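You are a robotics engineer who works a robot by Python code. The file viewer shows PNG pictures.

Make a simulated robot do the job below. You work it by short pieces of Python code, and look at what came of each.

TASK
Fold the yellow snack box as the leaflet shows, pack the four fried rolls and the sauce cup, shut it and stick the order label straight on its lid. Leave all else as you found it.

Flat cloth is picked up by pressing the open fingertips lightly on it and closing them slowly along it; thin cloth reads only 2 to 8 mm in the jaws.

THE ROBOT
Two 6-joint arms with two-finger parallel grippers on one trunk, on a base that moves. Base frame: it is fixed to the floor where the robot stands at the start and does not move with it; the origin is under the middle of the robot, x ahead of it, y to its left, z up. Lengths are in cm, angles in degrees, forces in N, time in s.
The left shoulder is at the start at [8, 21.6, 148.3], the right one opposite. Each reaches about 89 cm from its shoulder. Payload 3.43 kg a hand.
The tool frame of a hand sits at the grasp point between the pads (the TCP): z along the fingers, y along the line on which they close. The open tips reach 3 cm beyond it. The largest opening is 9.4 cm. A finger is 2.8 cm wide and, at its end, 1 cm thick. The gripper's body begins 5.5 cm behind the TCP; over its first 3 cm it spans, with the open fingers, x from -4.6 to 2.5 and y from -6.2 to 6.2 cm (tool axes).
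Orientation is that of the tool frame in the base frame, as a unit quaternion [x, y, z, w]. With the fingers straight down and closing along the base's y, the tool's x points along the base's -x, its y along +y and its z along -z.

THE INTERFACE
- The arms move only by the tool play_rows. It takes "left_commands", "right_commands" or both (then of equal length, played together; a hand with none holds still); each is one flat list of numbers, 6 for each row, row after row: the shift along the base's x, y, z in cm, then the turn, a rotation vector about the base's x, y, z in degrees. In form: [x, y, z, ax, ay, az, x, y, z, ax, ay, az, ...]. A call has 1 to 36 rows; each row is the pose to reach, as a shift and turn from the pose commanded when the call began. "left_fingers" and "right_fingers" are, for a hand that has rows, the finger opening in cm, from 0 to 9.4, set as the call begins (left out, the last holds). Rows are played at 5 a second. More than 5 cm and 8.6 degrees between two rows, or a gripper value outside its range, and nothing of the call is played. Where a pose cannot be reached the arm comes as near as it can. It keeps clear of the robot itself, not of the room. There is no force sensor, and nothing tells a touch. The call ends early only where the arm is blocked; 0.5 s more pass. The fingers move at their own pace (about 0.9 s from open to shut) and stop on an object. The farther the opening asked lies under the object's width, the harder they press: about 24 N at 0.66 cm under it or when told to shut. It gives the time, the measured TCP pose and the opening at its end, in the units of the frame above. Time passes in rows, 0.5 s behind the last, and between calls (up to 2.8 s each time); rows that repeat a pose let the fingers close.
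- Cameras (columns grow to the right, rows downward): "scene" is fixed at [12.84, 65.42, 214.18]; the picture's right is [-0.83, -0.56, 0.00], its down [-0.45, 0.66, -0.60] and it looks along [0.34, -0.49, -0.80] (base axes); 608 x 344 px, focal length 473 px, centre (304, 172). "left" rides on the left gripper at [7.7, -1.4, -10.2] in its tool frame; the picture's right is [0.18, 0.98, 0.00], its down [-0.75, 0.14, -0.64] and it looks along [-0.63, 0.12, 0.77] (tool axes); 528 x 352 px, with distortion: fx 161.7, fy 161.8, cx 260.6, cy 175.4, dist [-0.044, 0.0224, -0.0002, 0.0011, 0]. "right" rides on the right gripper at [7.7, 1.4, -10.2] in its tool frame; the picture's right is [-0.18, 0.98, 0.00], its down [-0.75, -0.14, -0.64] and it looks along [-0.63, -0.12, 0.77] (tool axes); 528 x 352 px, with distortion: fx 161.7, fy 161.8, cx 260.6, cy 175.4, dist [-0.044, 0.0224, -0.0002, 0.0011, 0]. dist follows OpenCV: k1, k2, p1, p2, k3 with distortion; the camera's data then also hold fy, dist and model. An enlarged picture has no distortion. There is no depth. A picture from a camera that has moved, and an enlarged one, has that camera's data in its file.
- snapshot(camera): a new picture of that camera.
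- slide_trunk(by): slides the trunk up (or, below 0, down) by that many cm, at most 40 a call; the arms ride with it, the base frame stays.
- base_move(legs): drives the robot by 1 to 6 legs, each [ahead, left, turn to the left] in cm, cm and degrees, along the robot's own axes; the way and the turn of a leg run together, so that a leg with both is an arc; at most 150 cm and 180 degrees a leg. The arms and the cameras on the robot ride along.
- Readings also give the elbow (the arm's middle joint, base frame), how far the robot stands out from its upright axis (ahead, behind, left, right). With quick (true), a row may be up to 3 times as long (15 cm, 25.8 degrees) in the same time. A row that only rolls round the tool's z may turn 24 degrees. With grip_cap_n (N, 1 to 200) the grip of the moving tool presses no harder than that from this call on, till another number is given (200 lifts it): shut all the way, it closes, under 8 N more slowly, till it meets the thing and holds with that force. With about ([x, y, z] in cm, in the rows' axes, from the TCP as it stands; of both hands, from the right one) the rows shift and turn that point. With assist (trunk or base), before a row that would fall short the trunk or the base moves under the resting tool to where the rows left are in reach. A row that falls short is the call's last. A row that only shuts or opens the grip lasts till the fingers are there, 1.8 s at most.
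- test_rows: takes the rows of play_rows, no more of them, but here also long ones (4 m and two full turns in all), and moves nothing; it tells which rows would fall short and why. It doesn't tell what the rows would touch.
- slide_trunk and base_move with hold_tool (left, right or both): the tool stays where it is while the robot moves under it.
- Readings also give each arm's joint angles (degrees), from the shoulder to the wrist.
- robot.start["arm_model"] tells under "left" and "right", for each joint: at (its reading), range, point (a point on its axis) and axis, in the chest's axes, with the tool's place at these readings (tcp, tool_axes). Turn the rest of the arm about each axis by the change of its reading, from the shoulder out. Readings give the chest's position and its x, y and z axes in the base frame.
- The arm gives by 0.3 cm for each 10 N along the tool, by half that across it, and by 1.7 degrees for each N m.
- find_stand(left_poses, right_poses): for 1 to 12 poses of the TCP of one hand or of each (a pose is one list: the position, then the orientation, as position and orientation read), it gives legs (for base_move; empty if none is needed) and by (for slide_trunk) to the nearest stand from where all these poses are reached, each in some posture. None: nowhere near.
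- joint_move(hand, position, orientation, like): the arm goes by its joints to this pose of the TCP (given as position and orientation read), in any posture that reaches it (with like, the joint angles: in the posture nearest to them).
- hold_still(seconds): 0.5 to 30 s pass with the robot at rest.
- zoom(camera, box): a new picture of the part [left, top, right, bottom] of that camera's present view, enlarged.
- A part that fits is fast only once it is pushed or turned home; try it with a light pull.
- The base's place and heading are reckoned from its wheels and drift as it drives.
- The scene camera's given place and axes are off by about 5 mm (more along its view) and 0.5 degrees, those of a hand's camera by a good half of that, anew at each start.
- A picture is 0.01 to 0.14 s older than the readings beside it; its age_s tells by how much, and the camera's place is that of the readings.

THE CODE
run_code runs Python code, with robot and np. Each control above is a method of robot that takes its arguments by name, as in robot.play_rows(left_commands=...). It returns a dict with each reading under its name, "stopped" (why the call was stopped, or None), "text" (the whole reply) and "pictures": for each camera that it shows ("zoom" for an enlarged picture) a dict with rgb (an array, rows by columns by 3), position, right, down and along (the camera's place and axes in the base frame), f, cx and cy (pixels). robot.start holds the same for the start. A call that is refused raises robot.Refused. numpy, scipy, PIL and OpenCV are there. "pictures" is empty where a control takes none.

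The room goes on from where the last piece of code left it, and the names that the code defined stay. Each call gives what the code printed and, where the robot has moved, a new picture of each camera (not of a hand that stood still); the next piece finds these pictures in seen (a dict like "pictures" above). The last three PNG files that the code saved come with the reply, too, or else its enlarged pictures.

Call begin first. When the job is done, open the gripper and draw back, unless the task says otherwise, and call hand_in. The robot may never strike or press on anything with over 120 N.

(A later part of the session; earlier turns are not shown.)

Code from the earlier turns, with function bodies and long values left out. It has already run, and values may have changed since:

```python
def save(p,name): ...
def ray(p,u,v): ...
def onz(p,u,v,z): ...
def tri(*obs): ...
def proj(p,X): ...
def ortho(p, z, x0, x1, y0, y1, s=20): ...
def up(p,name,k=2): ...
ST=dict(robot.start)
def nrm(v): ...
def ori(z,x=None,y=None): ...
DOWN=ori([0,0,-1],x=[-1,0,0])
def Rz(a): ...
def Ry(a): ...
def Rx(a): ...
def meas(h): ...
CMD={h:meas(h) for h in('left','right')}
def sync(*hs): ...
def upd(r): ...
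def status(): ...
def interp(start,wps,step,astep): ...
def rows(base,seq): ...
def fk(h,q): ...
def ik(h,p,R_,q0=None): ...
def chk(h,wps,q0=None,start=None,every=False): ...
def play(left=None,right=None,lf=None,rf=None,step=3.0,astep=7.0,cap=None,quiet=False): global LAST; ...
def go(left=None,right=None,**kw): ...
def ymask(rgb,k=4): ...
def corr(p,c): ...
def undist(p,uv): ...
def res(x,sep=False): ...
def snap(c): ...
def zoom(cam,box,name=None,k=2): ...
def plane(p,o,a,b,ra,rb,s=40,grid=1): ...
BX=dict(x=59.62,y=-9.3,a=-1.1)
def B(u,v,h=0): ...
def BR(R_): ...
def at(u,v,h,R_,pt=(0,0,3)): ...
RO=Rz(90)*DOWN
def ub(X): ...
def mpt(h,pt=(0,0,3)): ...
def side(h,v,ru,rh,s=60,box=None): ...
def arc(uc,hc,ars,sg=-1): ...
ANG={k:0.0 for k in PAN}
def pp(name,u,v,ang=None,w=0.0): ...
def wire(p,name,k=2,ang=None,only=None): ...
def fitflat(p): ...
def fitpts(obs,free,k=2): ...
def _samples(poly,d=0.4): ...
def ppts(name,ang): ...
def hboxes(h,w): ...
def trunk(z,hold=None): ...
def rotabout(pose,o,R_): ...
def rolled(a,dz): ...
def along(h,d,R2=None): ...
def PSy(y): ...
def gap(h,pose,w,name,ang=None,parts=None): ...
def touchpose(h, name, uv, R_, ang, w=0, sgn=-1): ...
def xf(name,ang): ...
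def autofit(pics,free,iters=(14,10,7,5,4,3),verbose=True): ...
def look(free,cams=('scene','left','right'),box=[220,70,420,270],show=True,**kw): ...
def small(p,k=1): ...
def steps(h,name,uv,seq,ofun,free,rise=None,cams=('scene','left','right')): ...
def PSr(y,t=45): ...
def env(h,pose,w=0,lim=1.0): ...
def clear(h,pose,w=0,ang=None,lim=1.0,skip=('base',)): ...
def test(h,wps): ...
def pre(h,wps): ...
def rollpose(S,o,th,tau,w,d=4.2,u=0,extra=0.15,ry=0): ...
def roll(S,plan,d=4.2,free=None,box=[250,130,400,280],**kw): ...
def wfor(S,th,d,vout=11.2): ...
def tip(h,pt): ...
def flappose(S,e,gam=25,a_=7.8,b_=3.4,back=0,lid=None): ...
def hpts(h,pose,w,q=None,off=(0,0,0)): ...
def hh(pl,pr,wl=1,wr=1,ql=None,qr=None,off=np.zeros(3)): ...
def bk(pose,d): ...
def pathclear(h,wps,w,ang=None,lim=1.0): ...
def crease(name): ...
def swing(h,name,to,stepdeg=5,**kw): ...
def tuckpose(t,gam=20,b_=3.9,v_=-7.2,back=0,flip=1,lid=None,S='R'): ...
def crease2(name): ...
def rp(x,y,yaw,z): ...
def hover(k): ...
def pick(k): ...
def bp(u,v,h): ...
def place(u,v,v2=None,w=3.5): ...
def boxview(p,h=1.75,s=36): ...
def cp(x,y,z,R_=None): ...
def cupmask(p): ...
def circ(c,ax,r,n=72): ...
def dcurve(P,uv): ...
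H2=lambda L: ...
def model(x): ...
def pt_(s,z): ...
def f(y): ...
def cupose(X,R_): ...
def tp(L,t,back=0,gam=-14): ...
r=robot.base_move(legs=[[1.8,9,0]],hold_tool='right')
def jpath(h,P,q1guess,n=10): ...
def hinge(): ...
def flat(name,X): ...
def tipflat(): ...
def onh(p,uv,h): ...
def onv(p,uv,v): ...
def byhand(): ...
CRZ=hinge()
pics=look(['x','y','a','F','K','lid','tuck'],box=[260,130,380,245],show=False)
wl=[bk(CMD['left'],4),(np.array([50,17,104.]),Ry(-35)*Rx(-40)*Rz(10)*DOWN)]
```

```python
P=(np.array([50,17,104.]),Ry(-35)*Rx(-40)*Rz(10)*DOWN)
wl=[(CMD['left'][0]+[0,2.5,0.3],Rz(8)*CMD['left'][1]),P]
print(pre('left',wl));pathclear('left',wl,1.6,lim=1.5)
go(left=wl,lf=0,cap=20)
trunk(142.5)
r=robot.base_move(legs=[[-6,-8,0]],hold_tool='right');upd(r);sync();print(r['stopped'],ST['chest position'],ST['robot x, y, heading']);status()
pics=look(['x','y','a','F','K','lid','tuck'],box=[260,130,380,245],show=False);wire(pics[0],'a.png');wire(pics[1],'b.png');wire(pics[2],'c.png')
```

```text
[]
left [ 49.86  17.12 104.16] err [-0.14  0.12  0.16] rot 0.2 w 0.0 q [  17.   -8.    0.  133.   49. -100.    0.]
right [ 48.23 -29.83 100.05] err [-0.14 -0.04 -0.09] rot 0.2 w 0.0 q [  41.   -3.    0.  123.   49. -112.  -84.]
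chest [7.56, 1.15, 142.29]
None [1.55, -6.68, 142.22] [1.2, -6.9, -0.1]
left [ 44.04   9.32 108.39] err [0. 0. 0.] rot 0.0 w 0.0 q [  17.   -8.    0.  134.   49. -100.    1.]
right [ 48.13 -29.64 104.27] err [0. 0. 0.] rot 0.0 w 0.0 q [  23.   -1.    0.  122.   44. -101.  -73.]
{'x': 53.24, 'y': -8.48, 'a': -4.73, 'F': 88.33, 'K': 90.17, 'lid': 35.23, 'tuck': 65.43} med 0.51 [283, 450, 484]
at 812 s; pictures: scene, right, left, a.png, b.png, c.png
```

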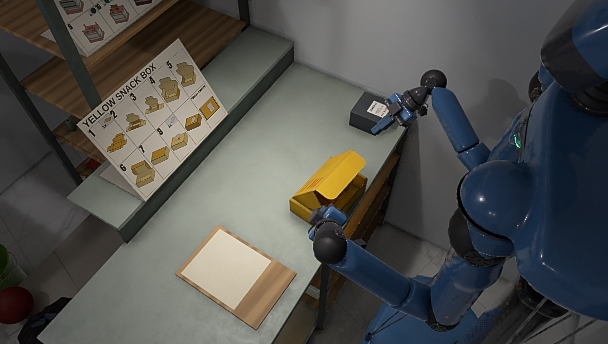

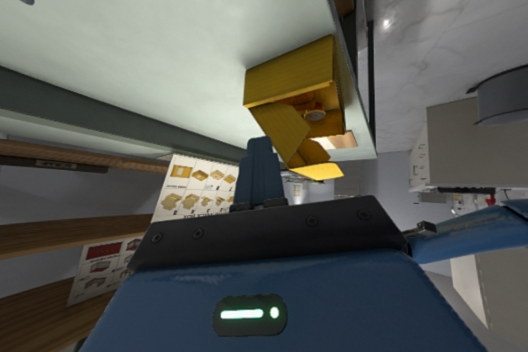

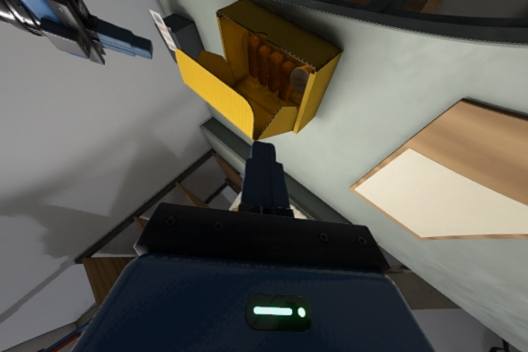

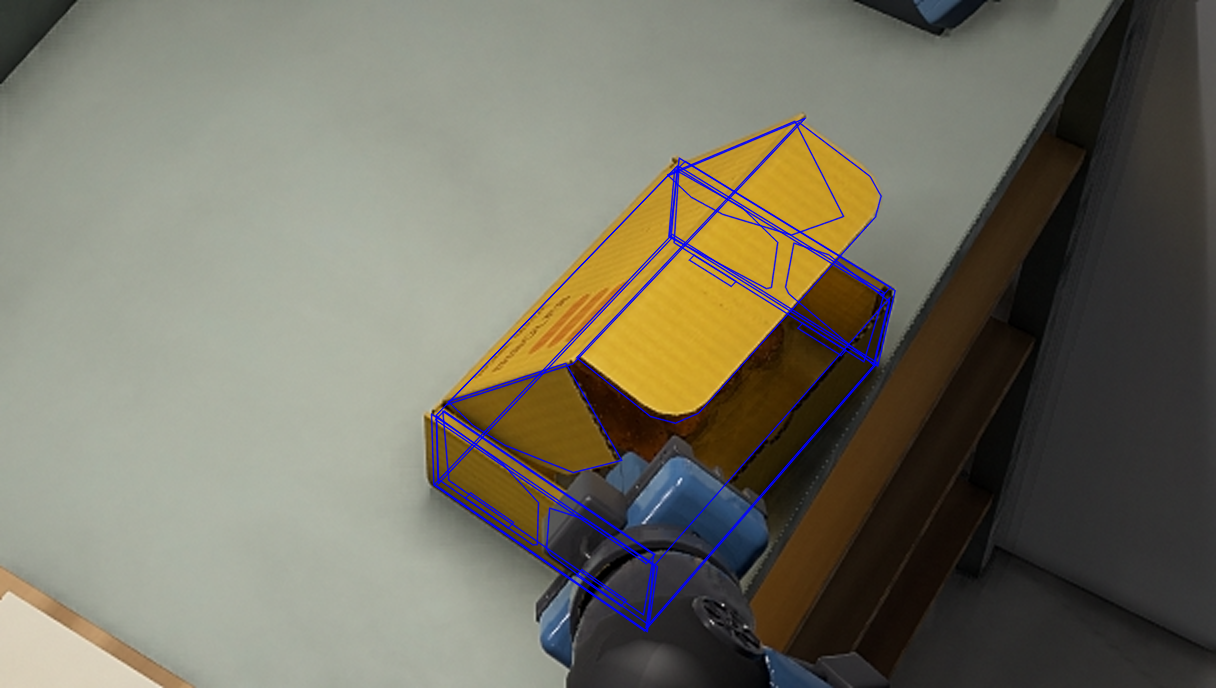

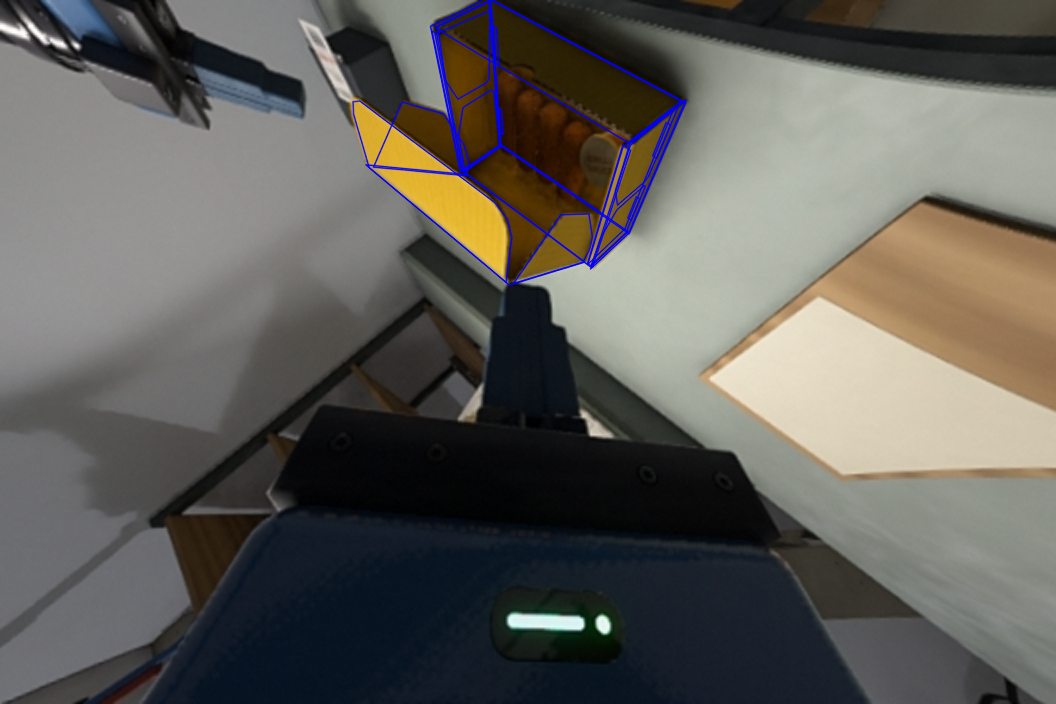

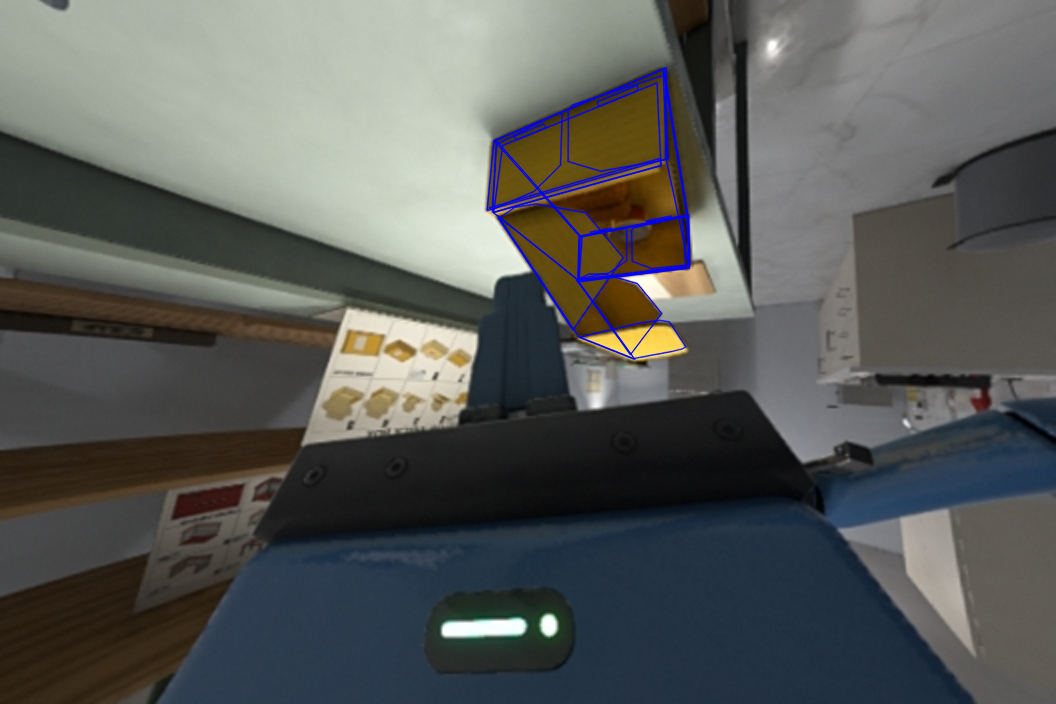

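```python
RHd=Rx(25)*RO;HP=(-1.4,0,3)
def holder(h,v=-10.25,u=1.2): return at(u,v,h,RHd,HP)
RPu=Ry(-35)*DOWN;PPt=(-1.4,0,3);BB=4.6
def pusher(L,t,off=0.0,v=-2):
    a={**ANG,'lid':L,'tuck':t};psi=ANG['K']+L+t
    k=0.13+off+max(0,(6.15-BB)*np.tan(np.radians(215-psi)))
    return at(*pp('tuck',27.85+BB,v,a,-k),RPu,PPt)
wr=[holder(13,-15),holder(9,-10.6)];wl=[at(-9,6,23,Ry(-35)*Rx(-15)*DOWN),pusher(ANG['lid'],ANG['tuck'],2.0)]
pathclear('right',wr,6,lim=0.6);pathclear('left',wl,0,lim=1.2);print(pre('right',wr),pre('left',wl))
go(left=wl,right=wr,rf=6.0)
pics=look(['x','y','a','F','K','lid','tuck'],box=[260,130,380,245],show=False);wire(pics[0],'a.png');wire(pics[1],'b.png')
pR=zoom('right',[150,60,370,210]);wire(pR,'c.png')
```

```text
[] []
left [ 43.97  -9.9  105.75] err [-0.25 -0.16 -0.1 ] rot 0.2 w 0.0 q [-46.   3.   0. 125. -22. -99.  32.]
right [ 53.63 -21.69  95.21] err [ 0.27 -0.02  0.08] rot 0.5 w 5.99 q [   2.   13.    0.   94.   26. -105.  -81.]
{'x': 53.38, 'y': -8.53, 'a': -4.91, 'F': 88.26, 'K': 90.08, 'lid': 36.03, 'tuck': 62.04} med 0.51 [325, 354, 119]
at 814 s; pictures: scene, right, left, a.png, b.png, c.png
```

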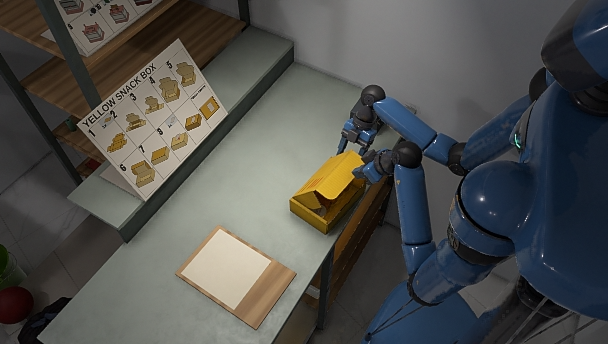

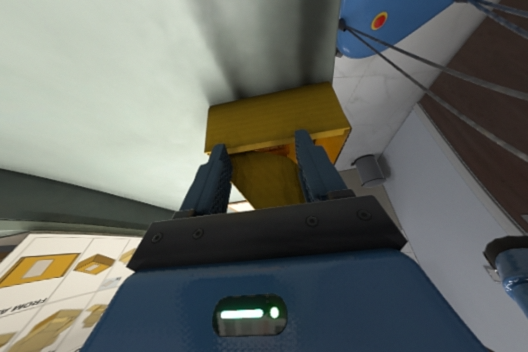

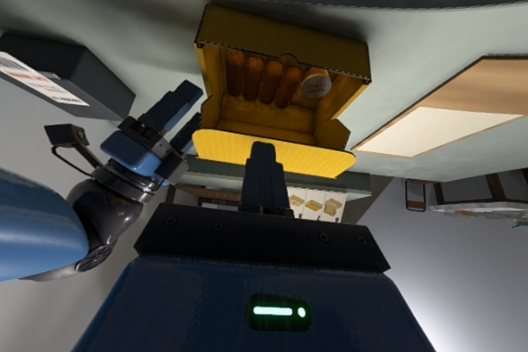

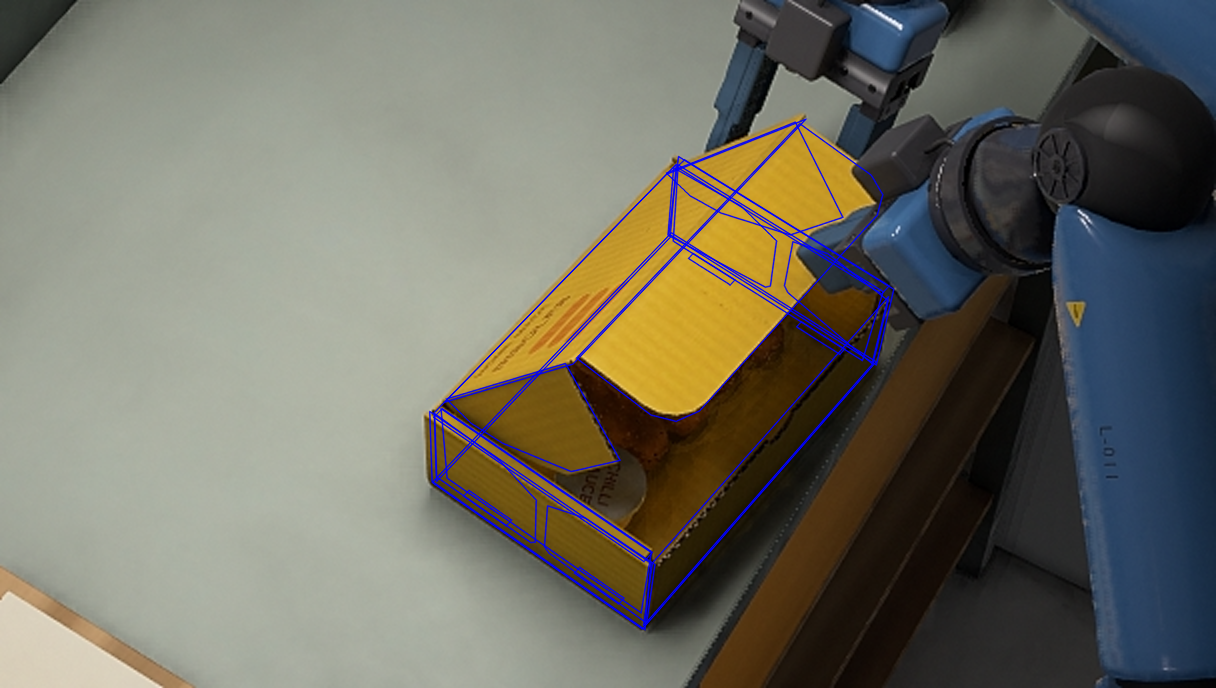

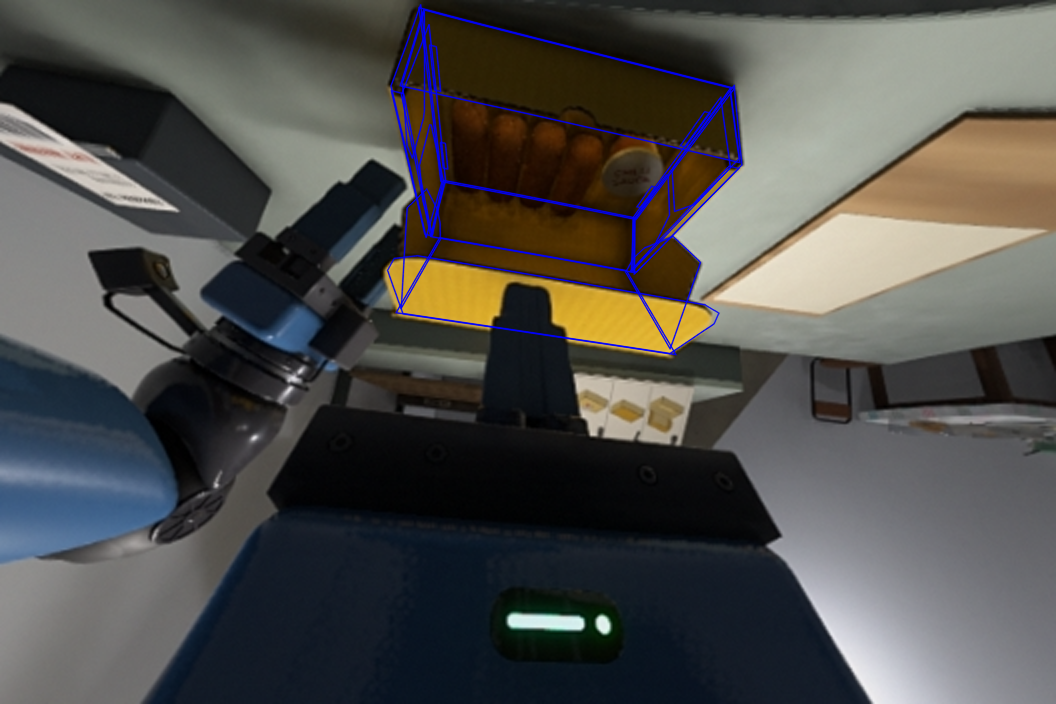

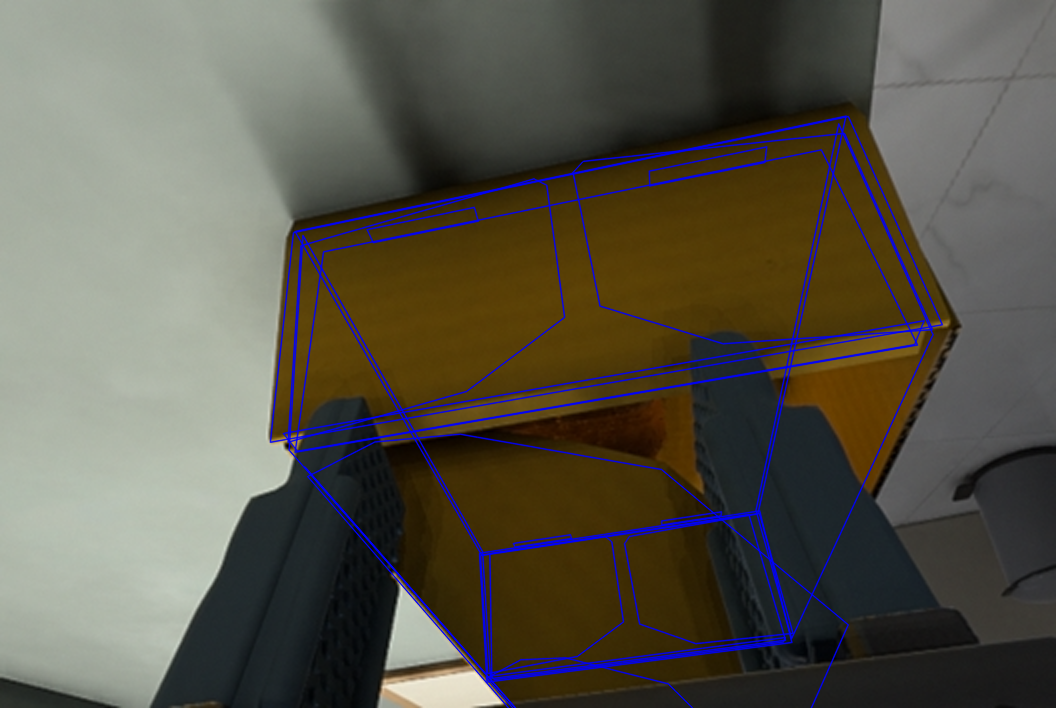

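```python
ANG.update(F=86.5,oR=88)
go(right=[holder(8.4,-10.35)],step=0.5,quiet=True);e0=(meas('right')[0]-CMD['right'][0]);print(e0)
for h in np.arange(8.1,6.7,-0.2):
    go(right=[holder(h,-10.35)],quiet=True);e=meas('right')[0]-CMD['right'][0]-e0;print(round(h,2),e,tip('right',HP))
    if e[2]>0.36: break
pics=look(['x','y','a','K','lid','tuck'],box=[260,130,380,245],show=False);wire(pics[0],'a.png')
cl=np.ravel(proj(pics[1],B(-1,-10,7)));zoom('left',[cl[0]-45,cl[1]-30,cl[0]+45,cl[1]+30],'b.png');pR=zoom('right',[150,60,370,210],'c.png')
```

```text
[ 0.27 -0.14  0.03]
8.1 [-0.12  0.08 -0.01] [  1.36 -10.4    8.12]
7.9 [-0.19  0.16  0.04] [  1.29 -10.33   7.97]
7.7 [-0.22  0.07 -0.06] [  1.27 -10.42   7.67]
7.5 [-0.09  0.02  0.  ] [  1.4  -10.46   7.53]
7.3 [-0.16  0.05  0.05] [  1.33 -10.44   7.38]
7.1 [-0.19  0.05  0.24] [  1.29 -10.44   7.37]
6.9 [-0.17  0.04  0.41] [  1.3  -10.43   7.35]
{'x': 53.31, 'y': -8.5, 'a': -4.92, 'K': 89.46, 'lid': 36.62, 'tuck': 62.19} med 0.53 [330, 356, 113]
at 819 s; pictures: scene, right, a.png, b.png, c.png
```

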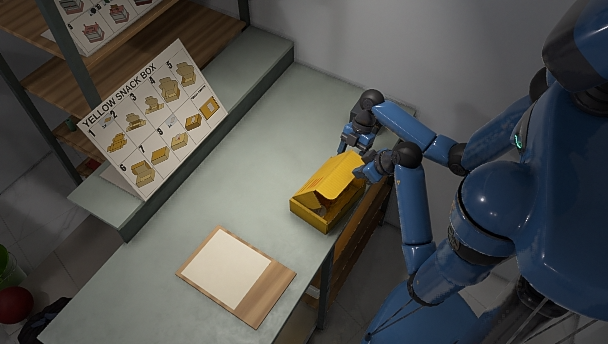

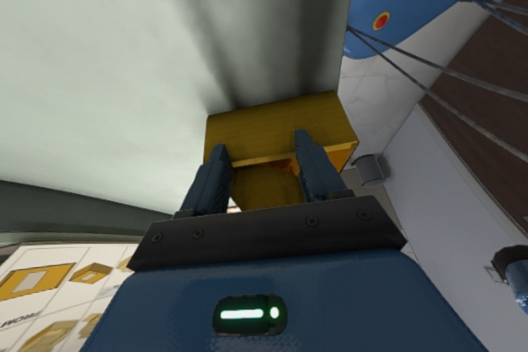

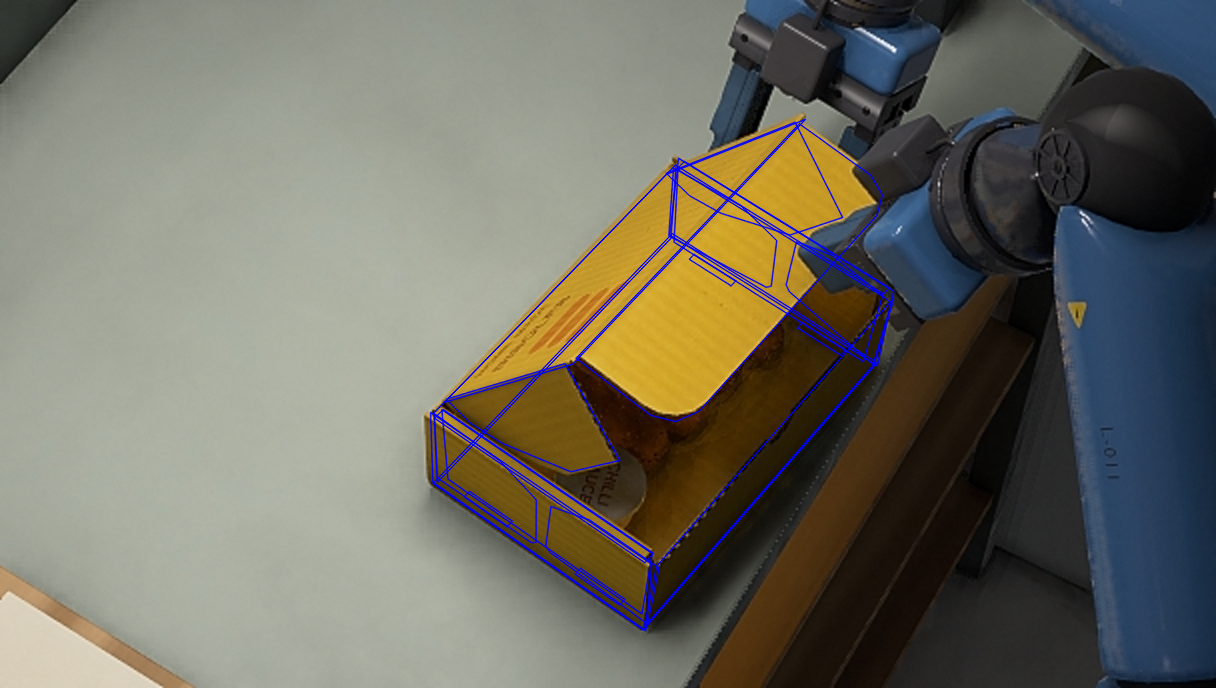

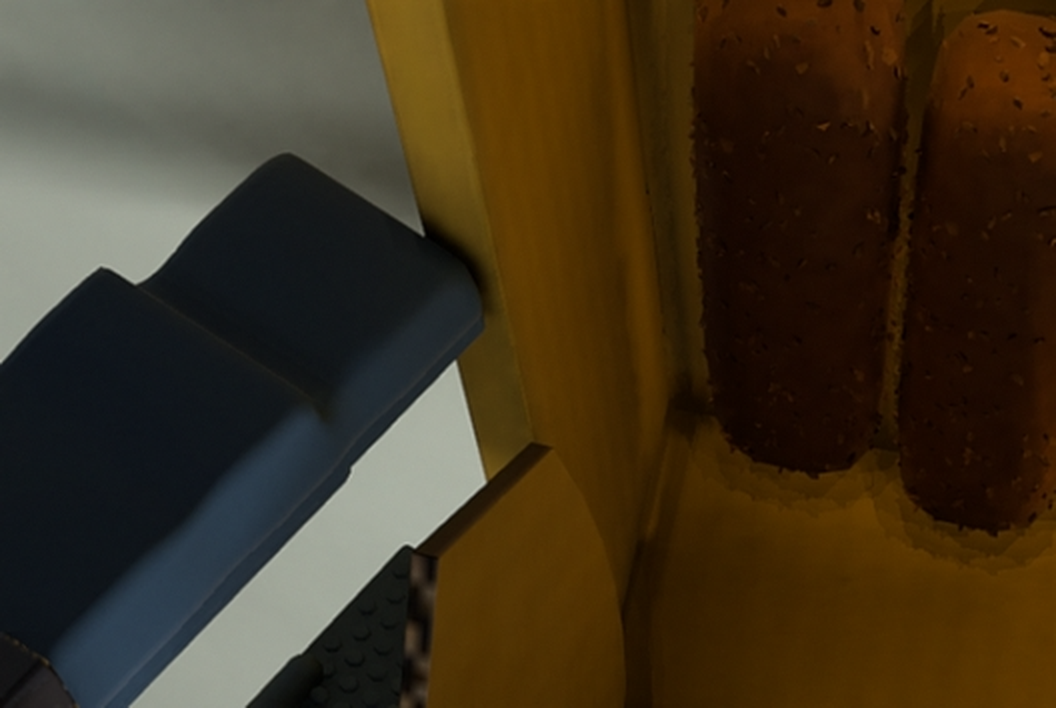

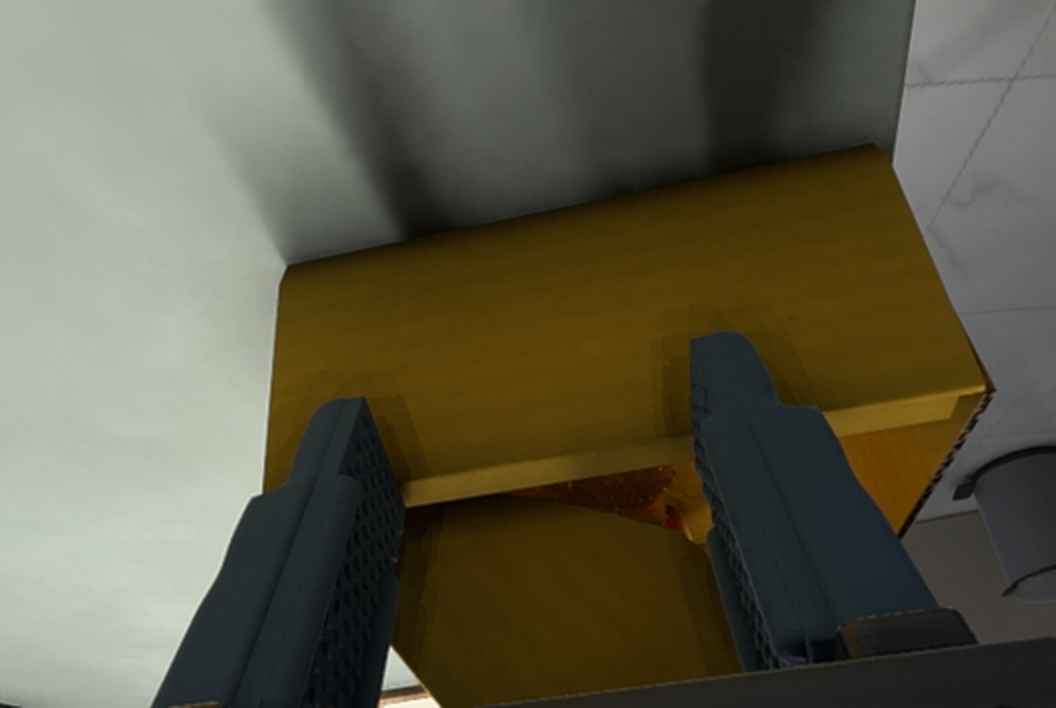

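```python
sync('left')
def pgo(seq,**k):
    W=[]
    for (L0,t0),(L1,t1) in zip(seq[:-1],seq[1:]):
        W+=[pusher(L0+(L1-L0)*s_,t0+(t1-t0)*s_,v=0) for s_ in(0.33,0.67,1)]
    go(left=W,step=0.5,**k);ANG.update(lid=seq[-1][0],tuck=seq[-1][1])
go(left=[pusher(36.5,62,1.0,v=0)],quiet=True)
pgo([(36.5,62),(46,65),(52,76)]);print(tip('left',PPt))
pics=look(['x','y','a','K','lid','tuck'],box=[260,130,380,245],show=False);wire(pics[0],'a.png')
pgo([(52,76),(56,88),(59,100)]);print(tip('left',PPt))
pics=look(['x','y','a','K','lid','tuck'],box=[260,130,380,245],show=False);wire(pics[0],'b.png');wire(pics[1],'c.png')
print('tuck tip',pp('tuck',34,0),'wall top',pp('F',-13.85,0),'hinge',pp('K',13.95,0))
```

```text
left [43.25 -7.56 98.61] err [0.21 0.06 0.04] rot 0.5 w 0.0 q [-44.  -6.   0. 120. -22. -86.  35.]
right [ 53.56 -21.58  93.47] err [ 0.09 -0.11  0.44] rot 0.4 w 5.98 q [   2.   13.    0.   91.   26. -102.  -82.]
[-7.23  0.1  12.96]
{'x': 53.25, 'y': -8.48, 'a': -4.92, 'K': 88.57, 'lid': 49.68, 'tuck': 82.29} med 0.53 [349, 304, 125]
left [44.22 -7.74 96.  ] err [ 0.14 -0.05  0.15] rot 0.3 w 0.0 q [-43.  -5.   0. 114. -21. -81.  36.]
right [ 53.56 -21.58  93.47] err [ 0.09 -0.11  0.44] rot 0.3 w 5.95 q [   2.   13.    0.   91.   26. -102.  -82.]
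[-6.19 -0.02 10.35]
{'x': 53.23, 'y': -8.53, 'a': -5.01, 'K': 88.13, 'lid': 56.61, 'tuck': 101.6} med 0.57 [346, 250, 132]
tuck tip [-6.49  0.    9.34] wall top [-7.51  0.    6.84] hinge [7.32 0.   6.95]
at 826 s; pictures: scene, left, a.png, b.png, c.png
```

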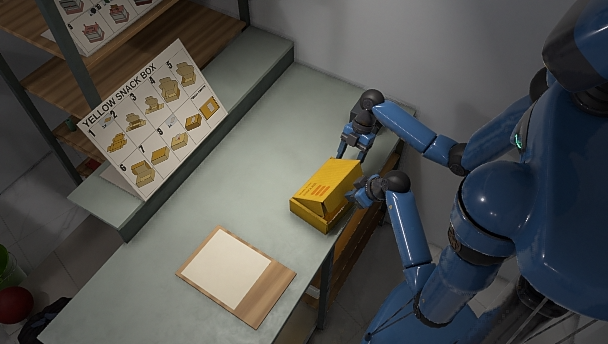

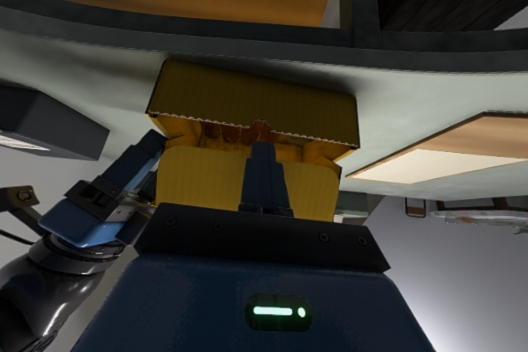

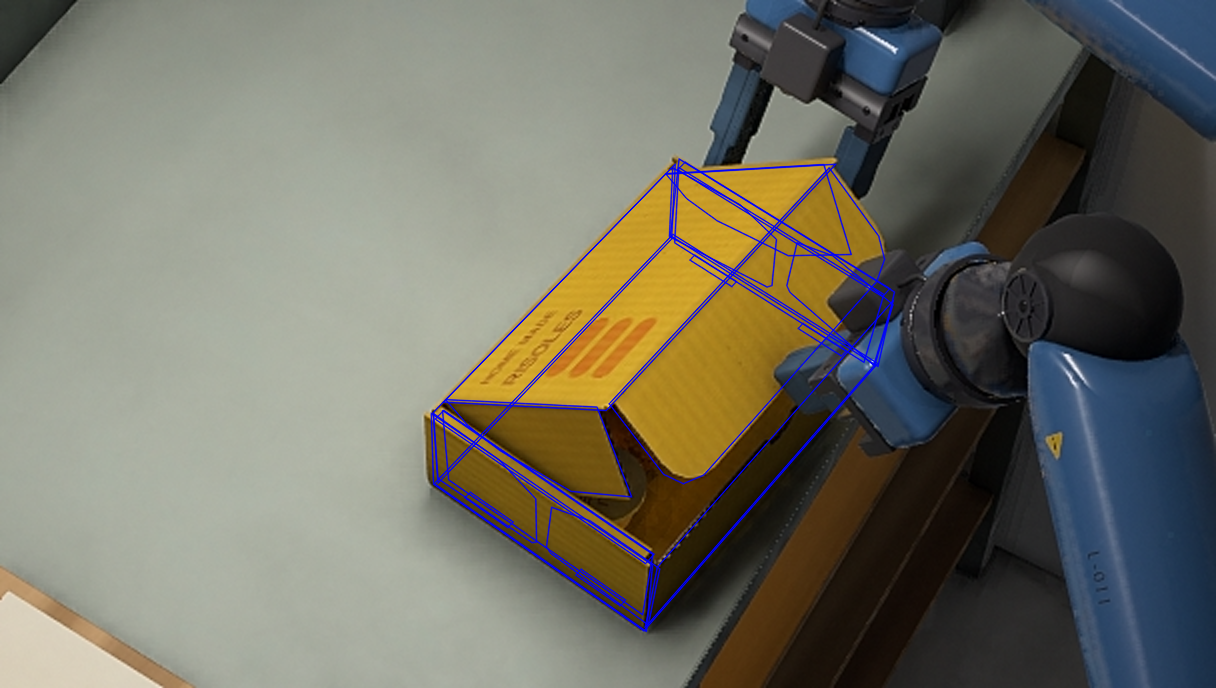

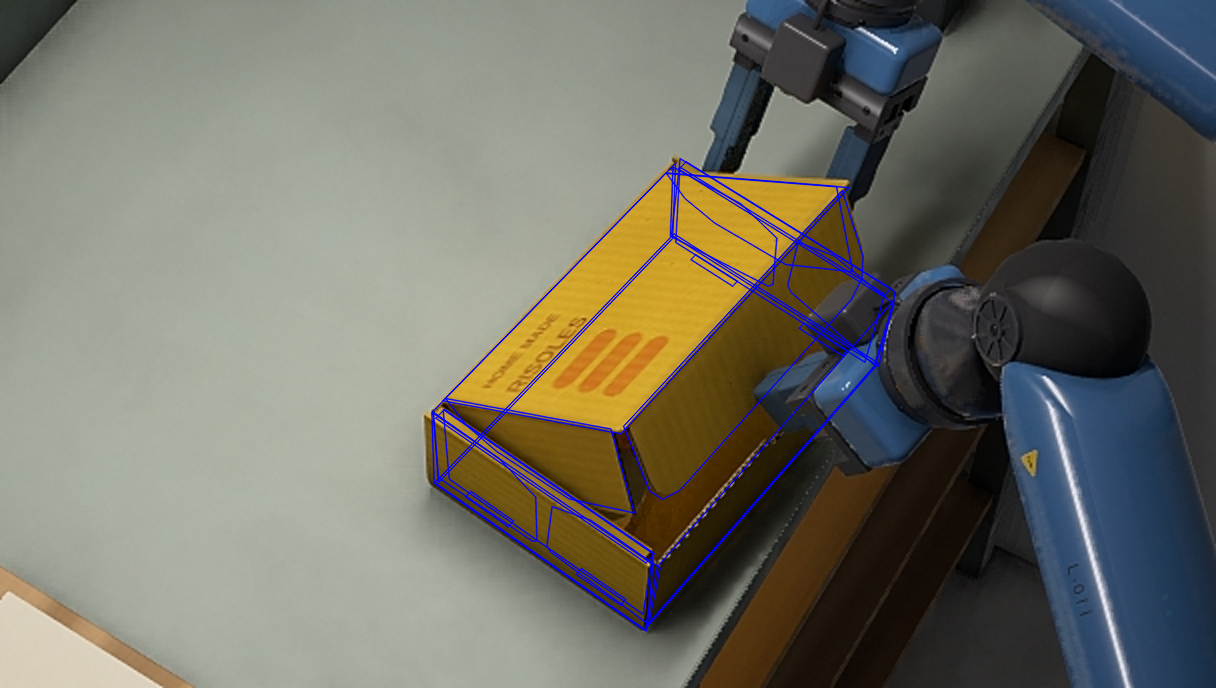

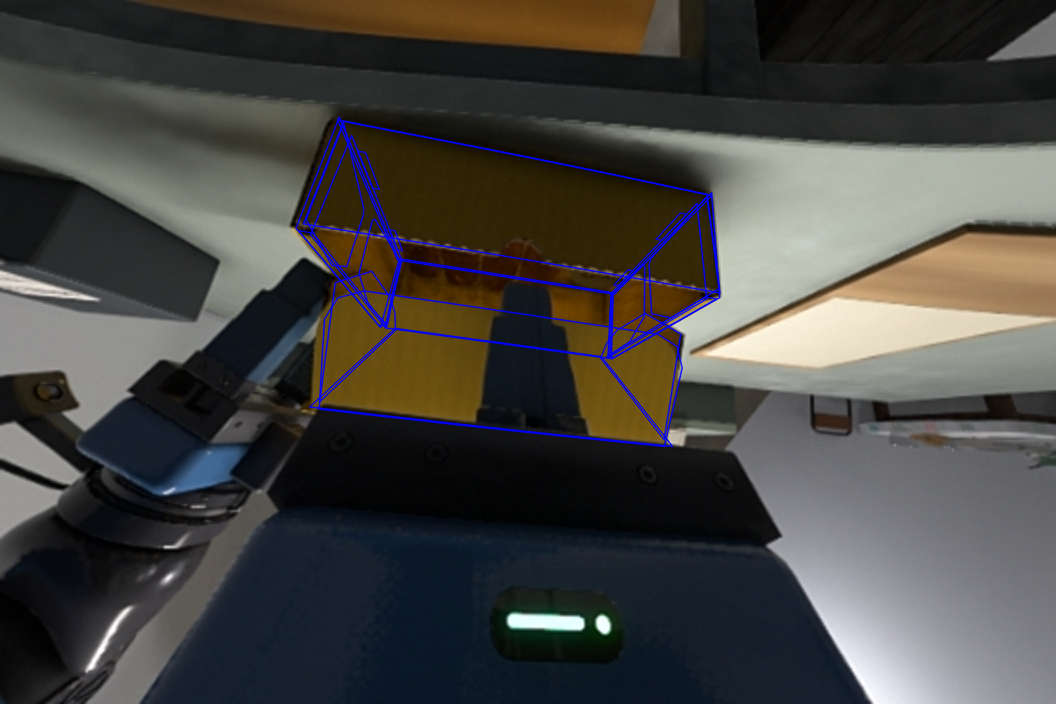

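```python
go(left=[at(-6.55,0,9.0,RPu,PPt),at(-6.72,0,7.45,RPu,PPt)],step=0.3);print(tip('left',PPt))
ANG['lid']=69
pics=look(['x','y','a','K','lid','tuck'],box=[260,130,380,245],show=False);up(pics[0],'a.png');up(pics[1],'b.png')
print('tuck tip',pp('tuck',34,0))
```

```text
left [43.76 -7.69 93.27] err [0.08 0.   0.17] rot 0.4 w 0.0 q [-44.  -7.   0. 111. -22. -77.  38.]
right [ 53.56 -21.58  93.47] err [ 0.09 -0.11  0.44] rot 0.3 w 5.95 q [   2.   13.    0.   91.   26. -102.  -82.]
[-6.64  0.03  7.62]
{'x': 53.24, 'y': -8.48, 'a': -5.2, 'K': 88.7, 'lid': 66.63, 'tuck': 98.1} med 0.68 [345, 191, 137]
tuck tip [-7.13  0.    6.86]
at 828 s; pictures: scene, left, a.png, b.png
```

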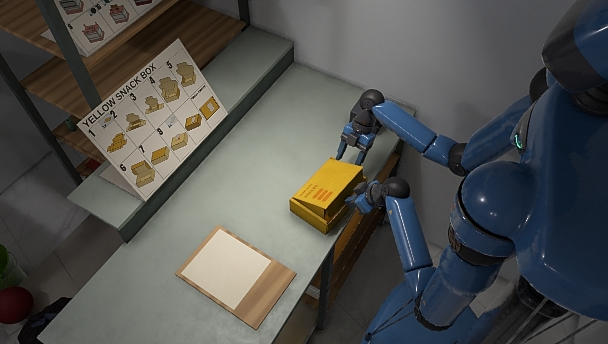

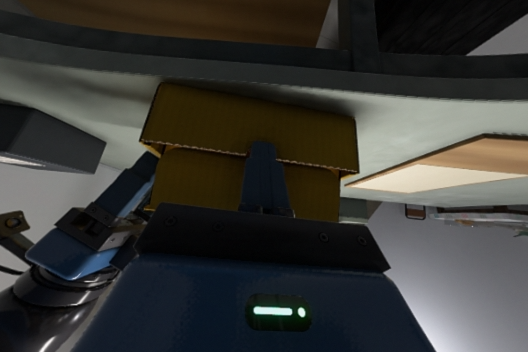

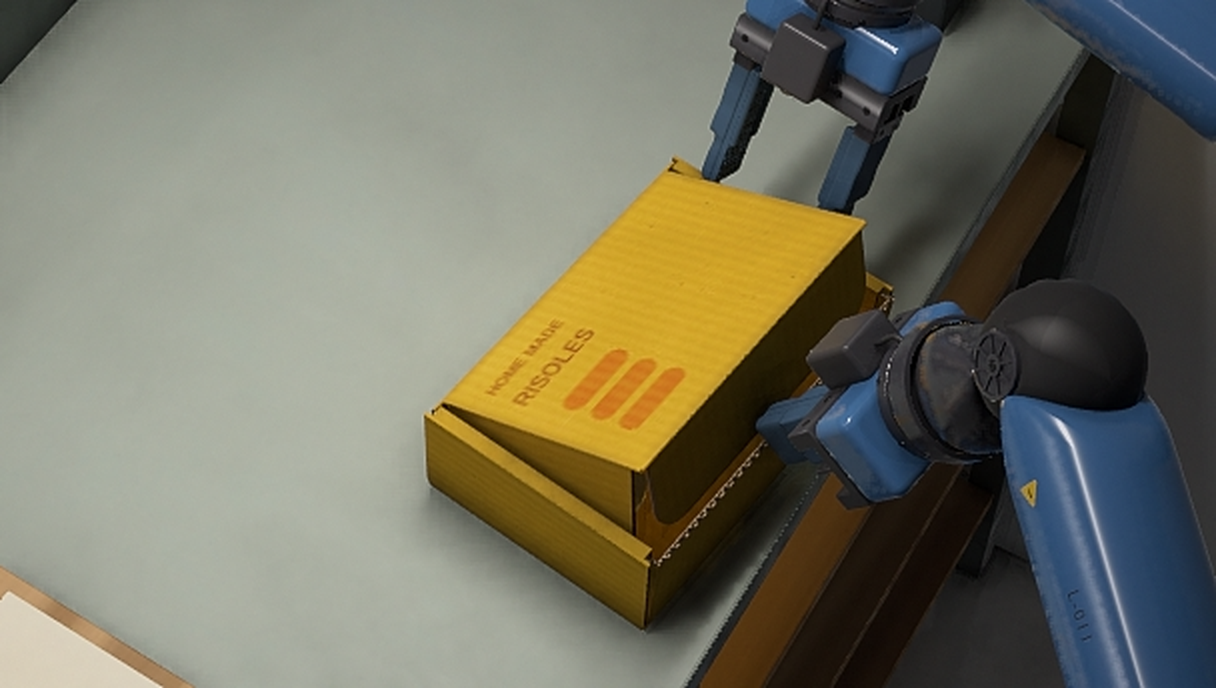

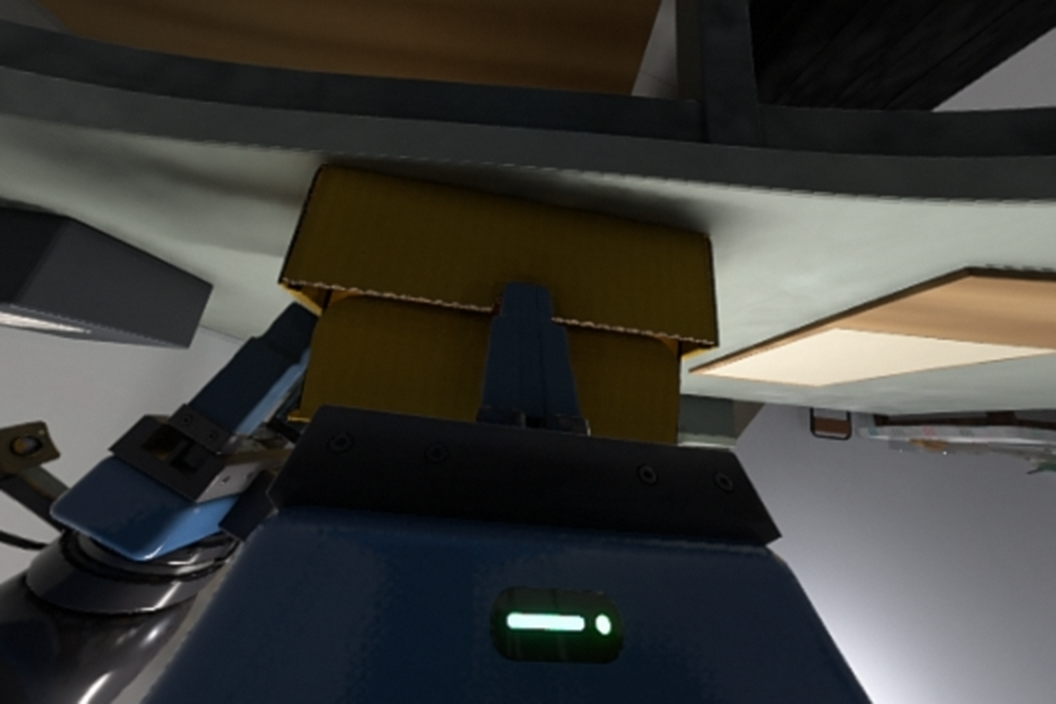

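```python
go(left=[at(-6.85,0,6.75,RPu,PPt)],step=0.15);print(tip('left',PPt))
p=zoom('left',[130,120,380,200],'a.png')
go(left=[at(-7.3,0,6.75,RPu,PPt),at(-7.9,0,7.0,RPu,PPt)],step=0.12);print(tip('left',PPt))
p=zoom('left',[130,120,380,200],'b.png');p=zoom('scene',[285,165,375,240],'c.png')
```

```text
left [43.8  -7.6  93.05] err [ 0.23 -0.    0.65] rot 0.9 w 0.0 q [-43.  -7.   0. 110. -22. -75.  38.]
right [ 53.55 -21.58  93.47] err [ 0.08 -0.11  0.44] rot 0.2 w 5.94 q [   2.   13.    0.   91.   26. -102.  -82.]
[-6.59  0.02  7.44]
left [42.63 -7.48 92.83] err [0.11 0.02 0.18] rot 0.1 w 0.0 q [-44.  -8.   0. 112. -22. -76.  40.]
right [ 53.56 -21.58  93.46] err [ 0.09 -0.11  0.43] rot 0.3 w 5.96 q [   2.   13.    0.   91.   26. -102.  -82.]
[-7.79  0.03  7.18]
at 831 s; pictures: scene, left, a.png, b.png, c.png
```

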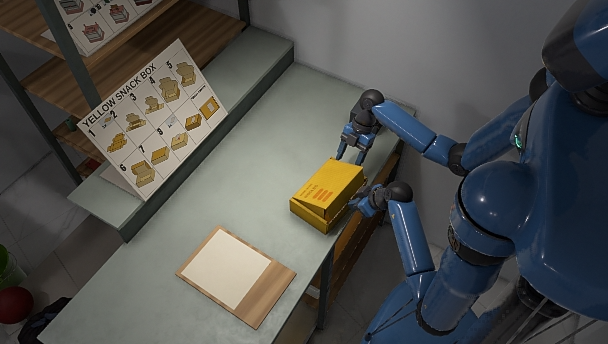

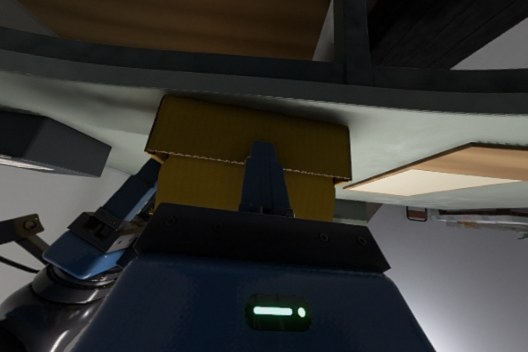

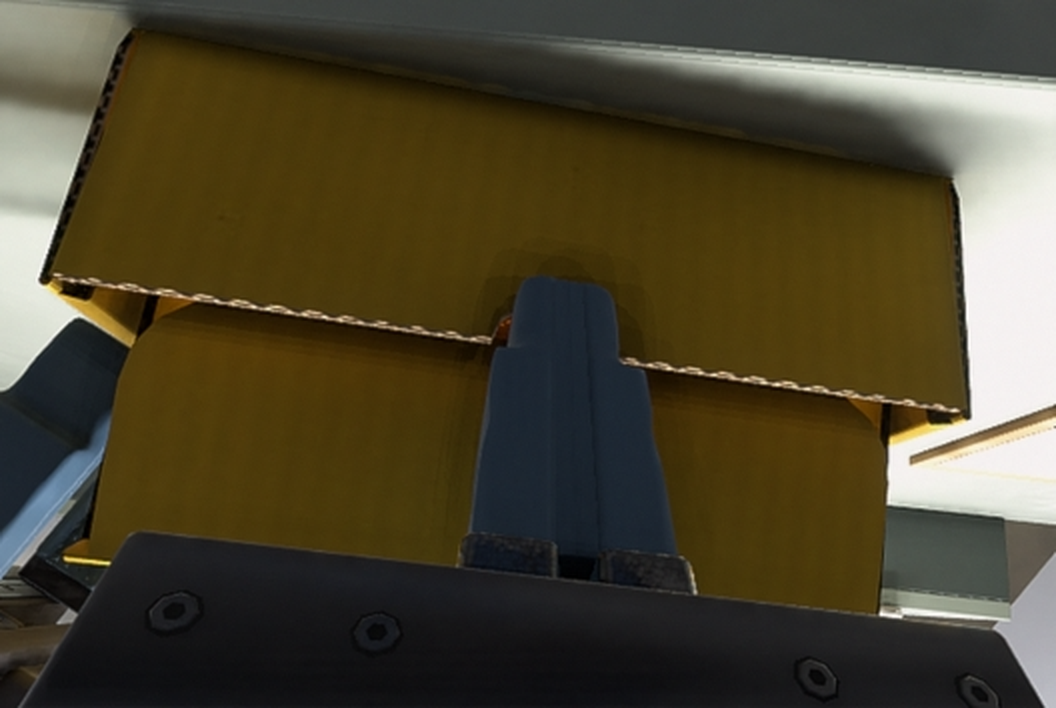

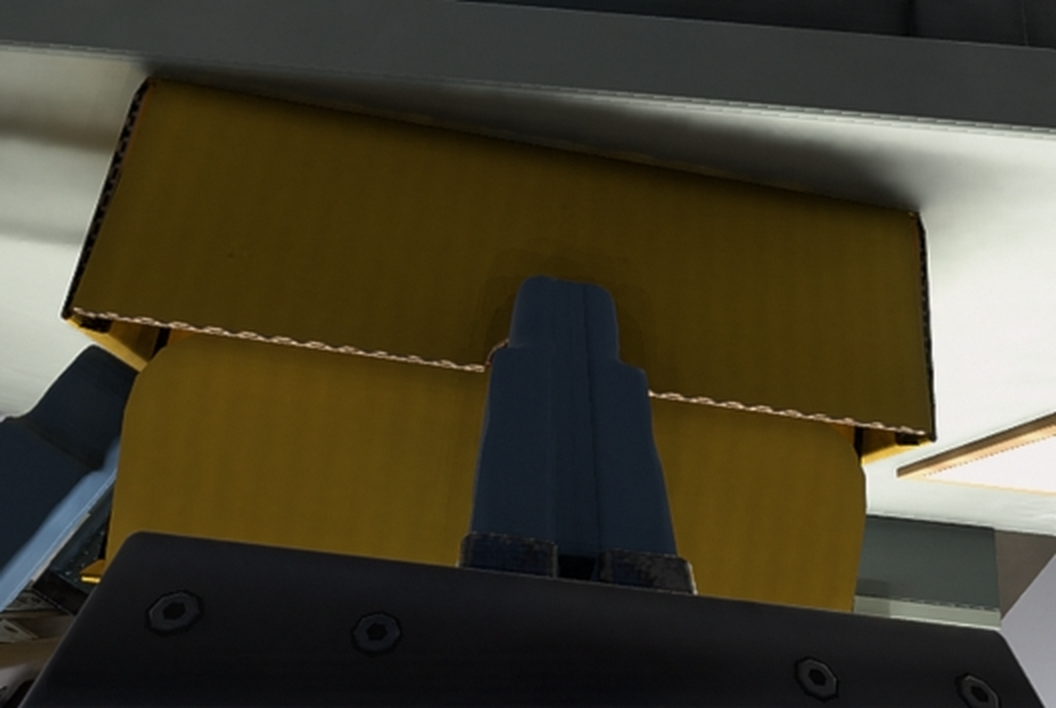

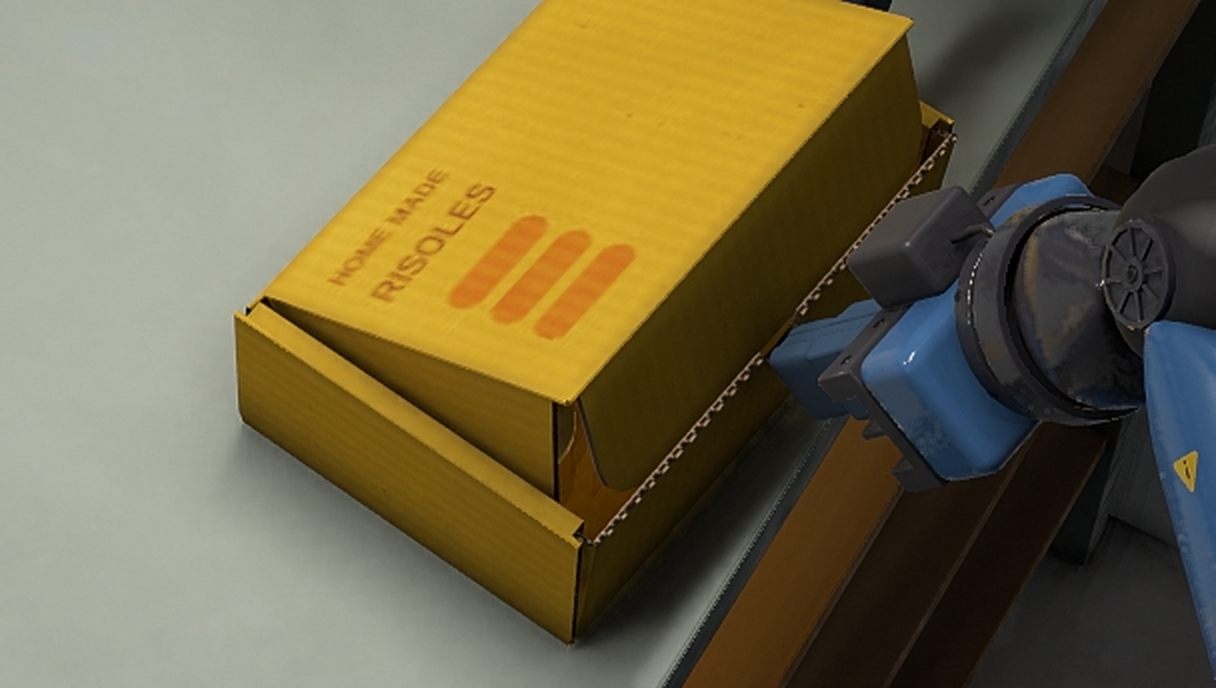

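```python
RL=Ry(-22)*DOWN;LP=(1.4,0,3)
def lidp(L,off=0,a_=11.6,v=0.5): return at(*pp('lid',13.95+a_,v,{**ANG,'lid':L},-0.13-off),RL,LP)
ANG.update(K=88.5,lid=67.5,tuck=96)
wl=[at(-9.5,0,8.5,RPu,PPt),at(-8.5,0,16,Ry(-28)*DOWN,PPt),lidp(67.5,2.5),lidp(67.5,0.5)]
pathclear('left',wl[:3],0,lim=0.8);print(pre('left',wl),hh(lidp(92),CMD['right'],0,6))
go(left=wl,step=2)
for L in(74,81,87):
    go(left=[lidp(l) for l in np.linspace(ANG['lid'],L,4)[1:]],step=0.35,quiet=True);ANG['lid']=L
    e=meas('left')[0]-CMD['left'][0];print(L,e,tip('left',LP))
    if L==74: zoom('scene',[285,165,375,240],'a.png')
    if e[2]>0.6: break
zoom('scene',[285,165,375,240],'b.png');up(snap('left'),'c.png')
```

```text
[] [np.float64(6.8)]
left [50.64 -7.46 99.8 ] err [0.23 0.26 0.25] rot 0.7 w 0.0 q [-33.  10.   0. 107. -11. -98.  24.]
right [ 53.78 -21.84  93.39] err [ 0.31 -0.37  0.36] rot 1.4 w 6.1 q [   2.   13.    0.   92.   25. -101.  -82.]
74 [0.16 0.32 0.1 ] [-3.61  0.86 10.66]
81 [0.06 0.18 0.05] [-4.06  0.72  9.24]
87 [-0.09  0.25  0.11] [-4.4   0.77  8.09]
at 839 s; pictures: scene, left, a.png, b.png, c.png
```

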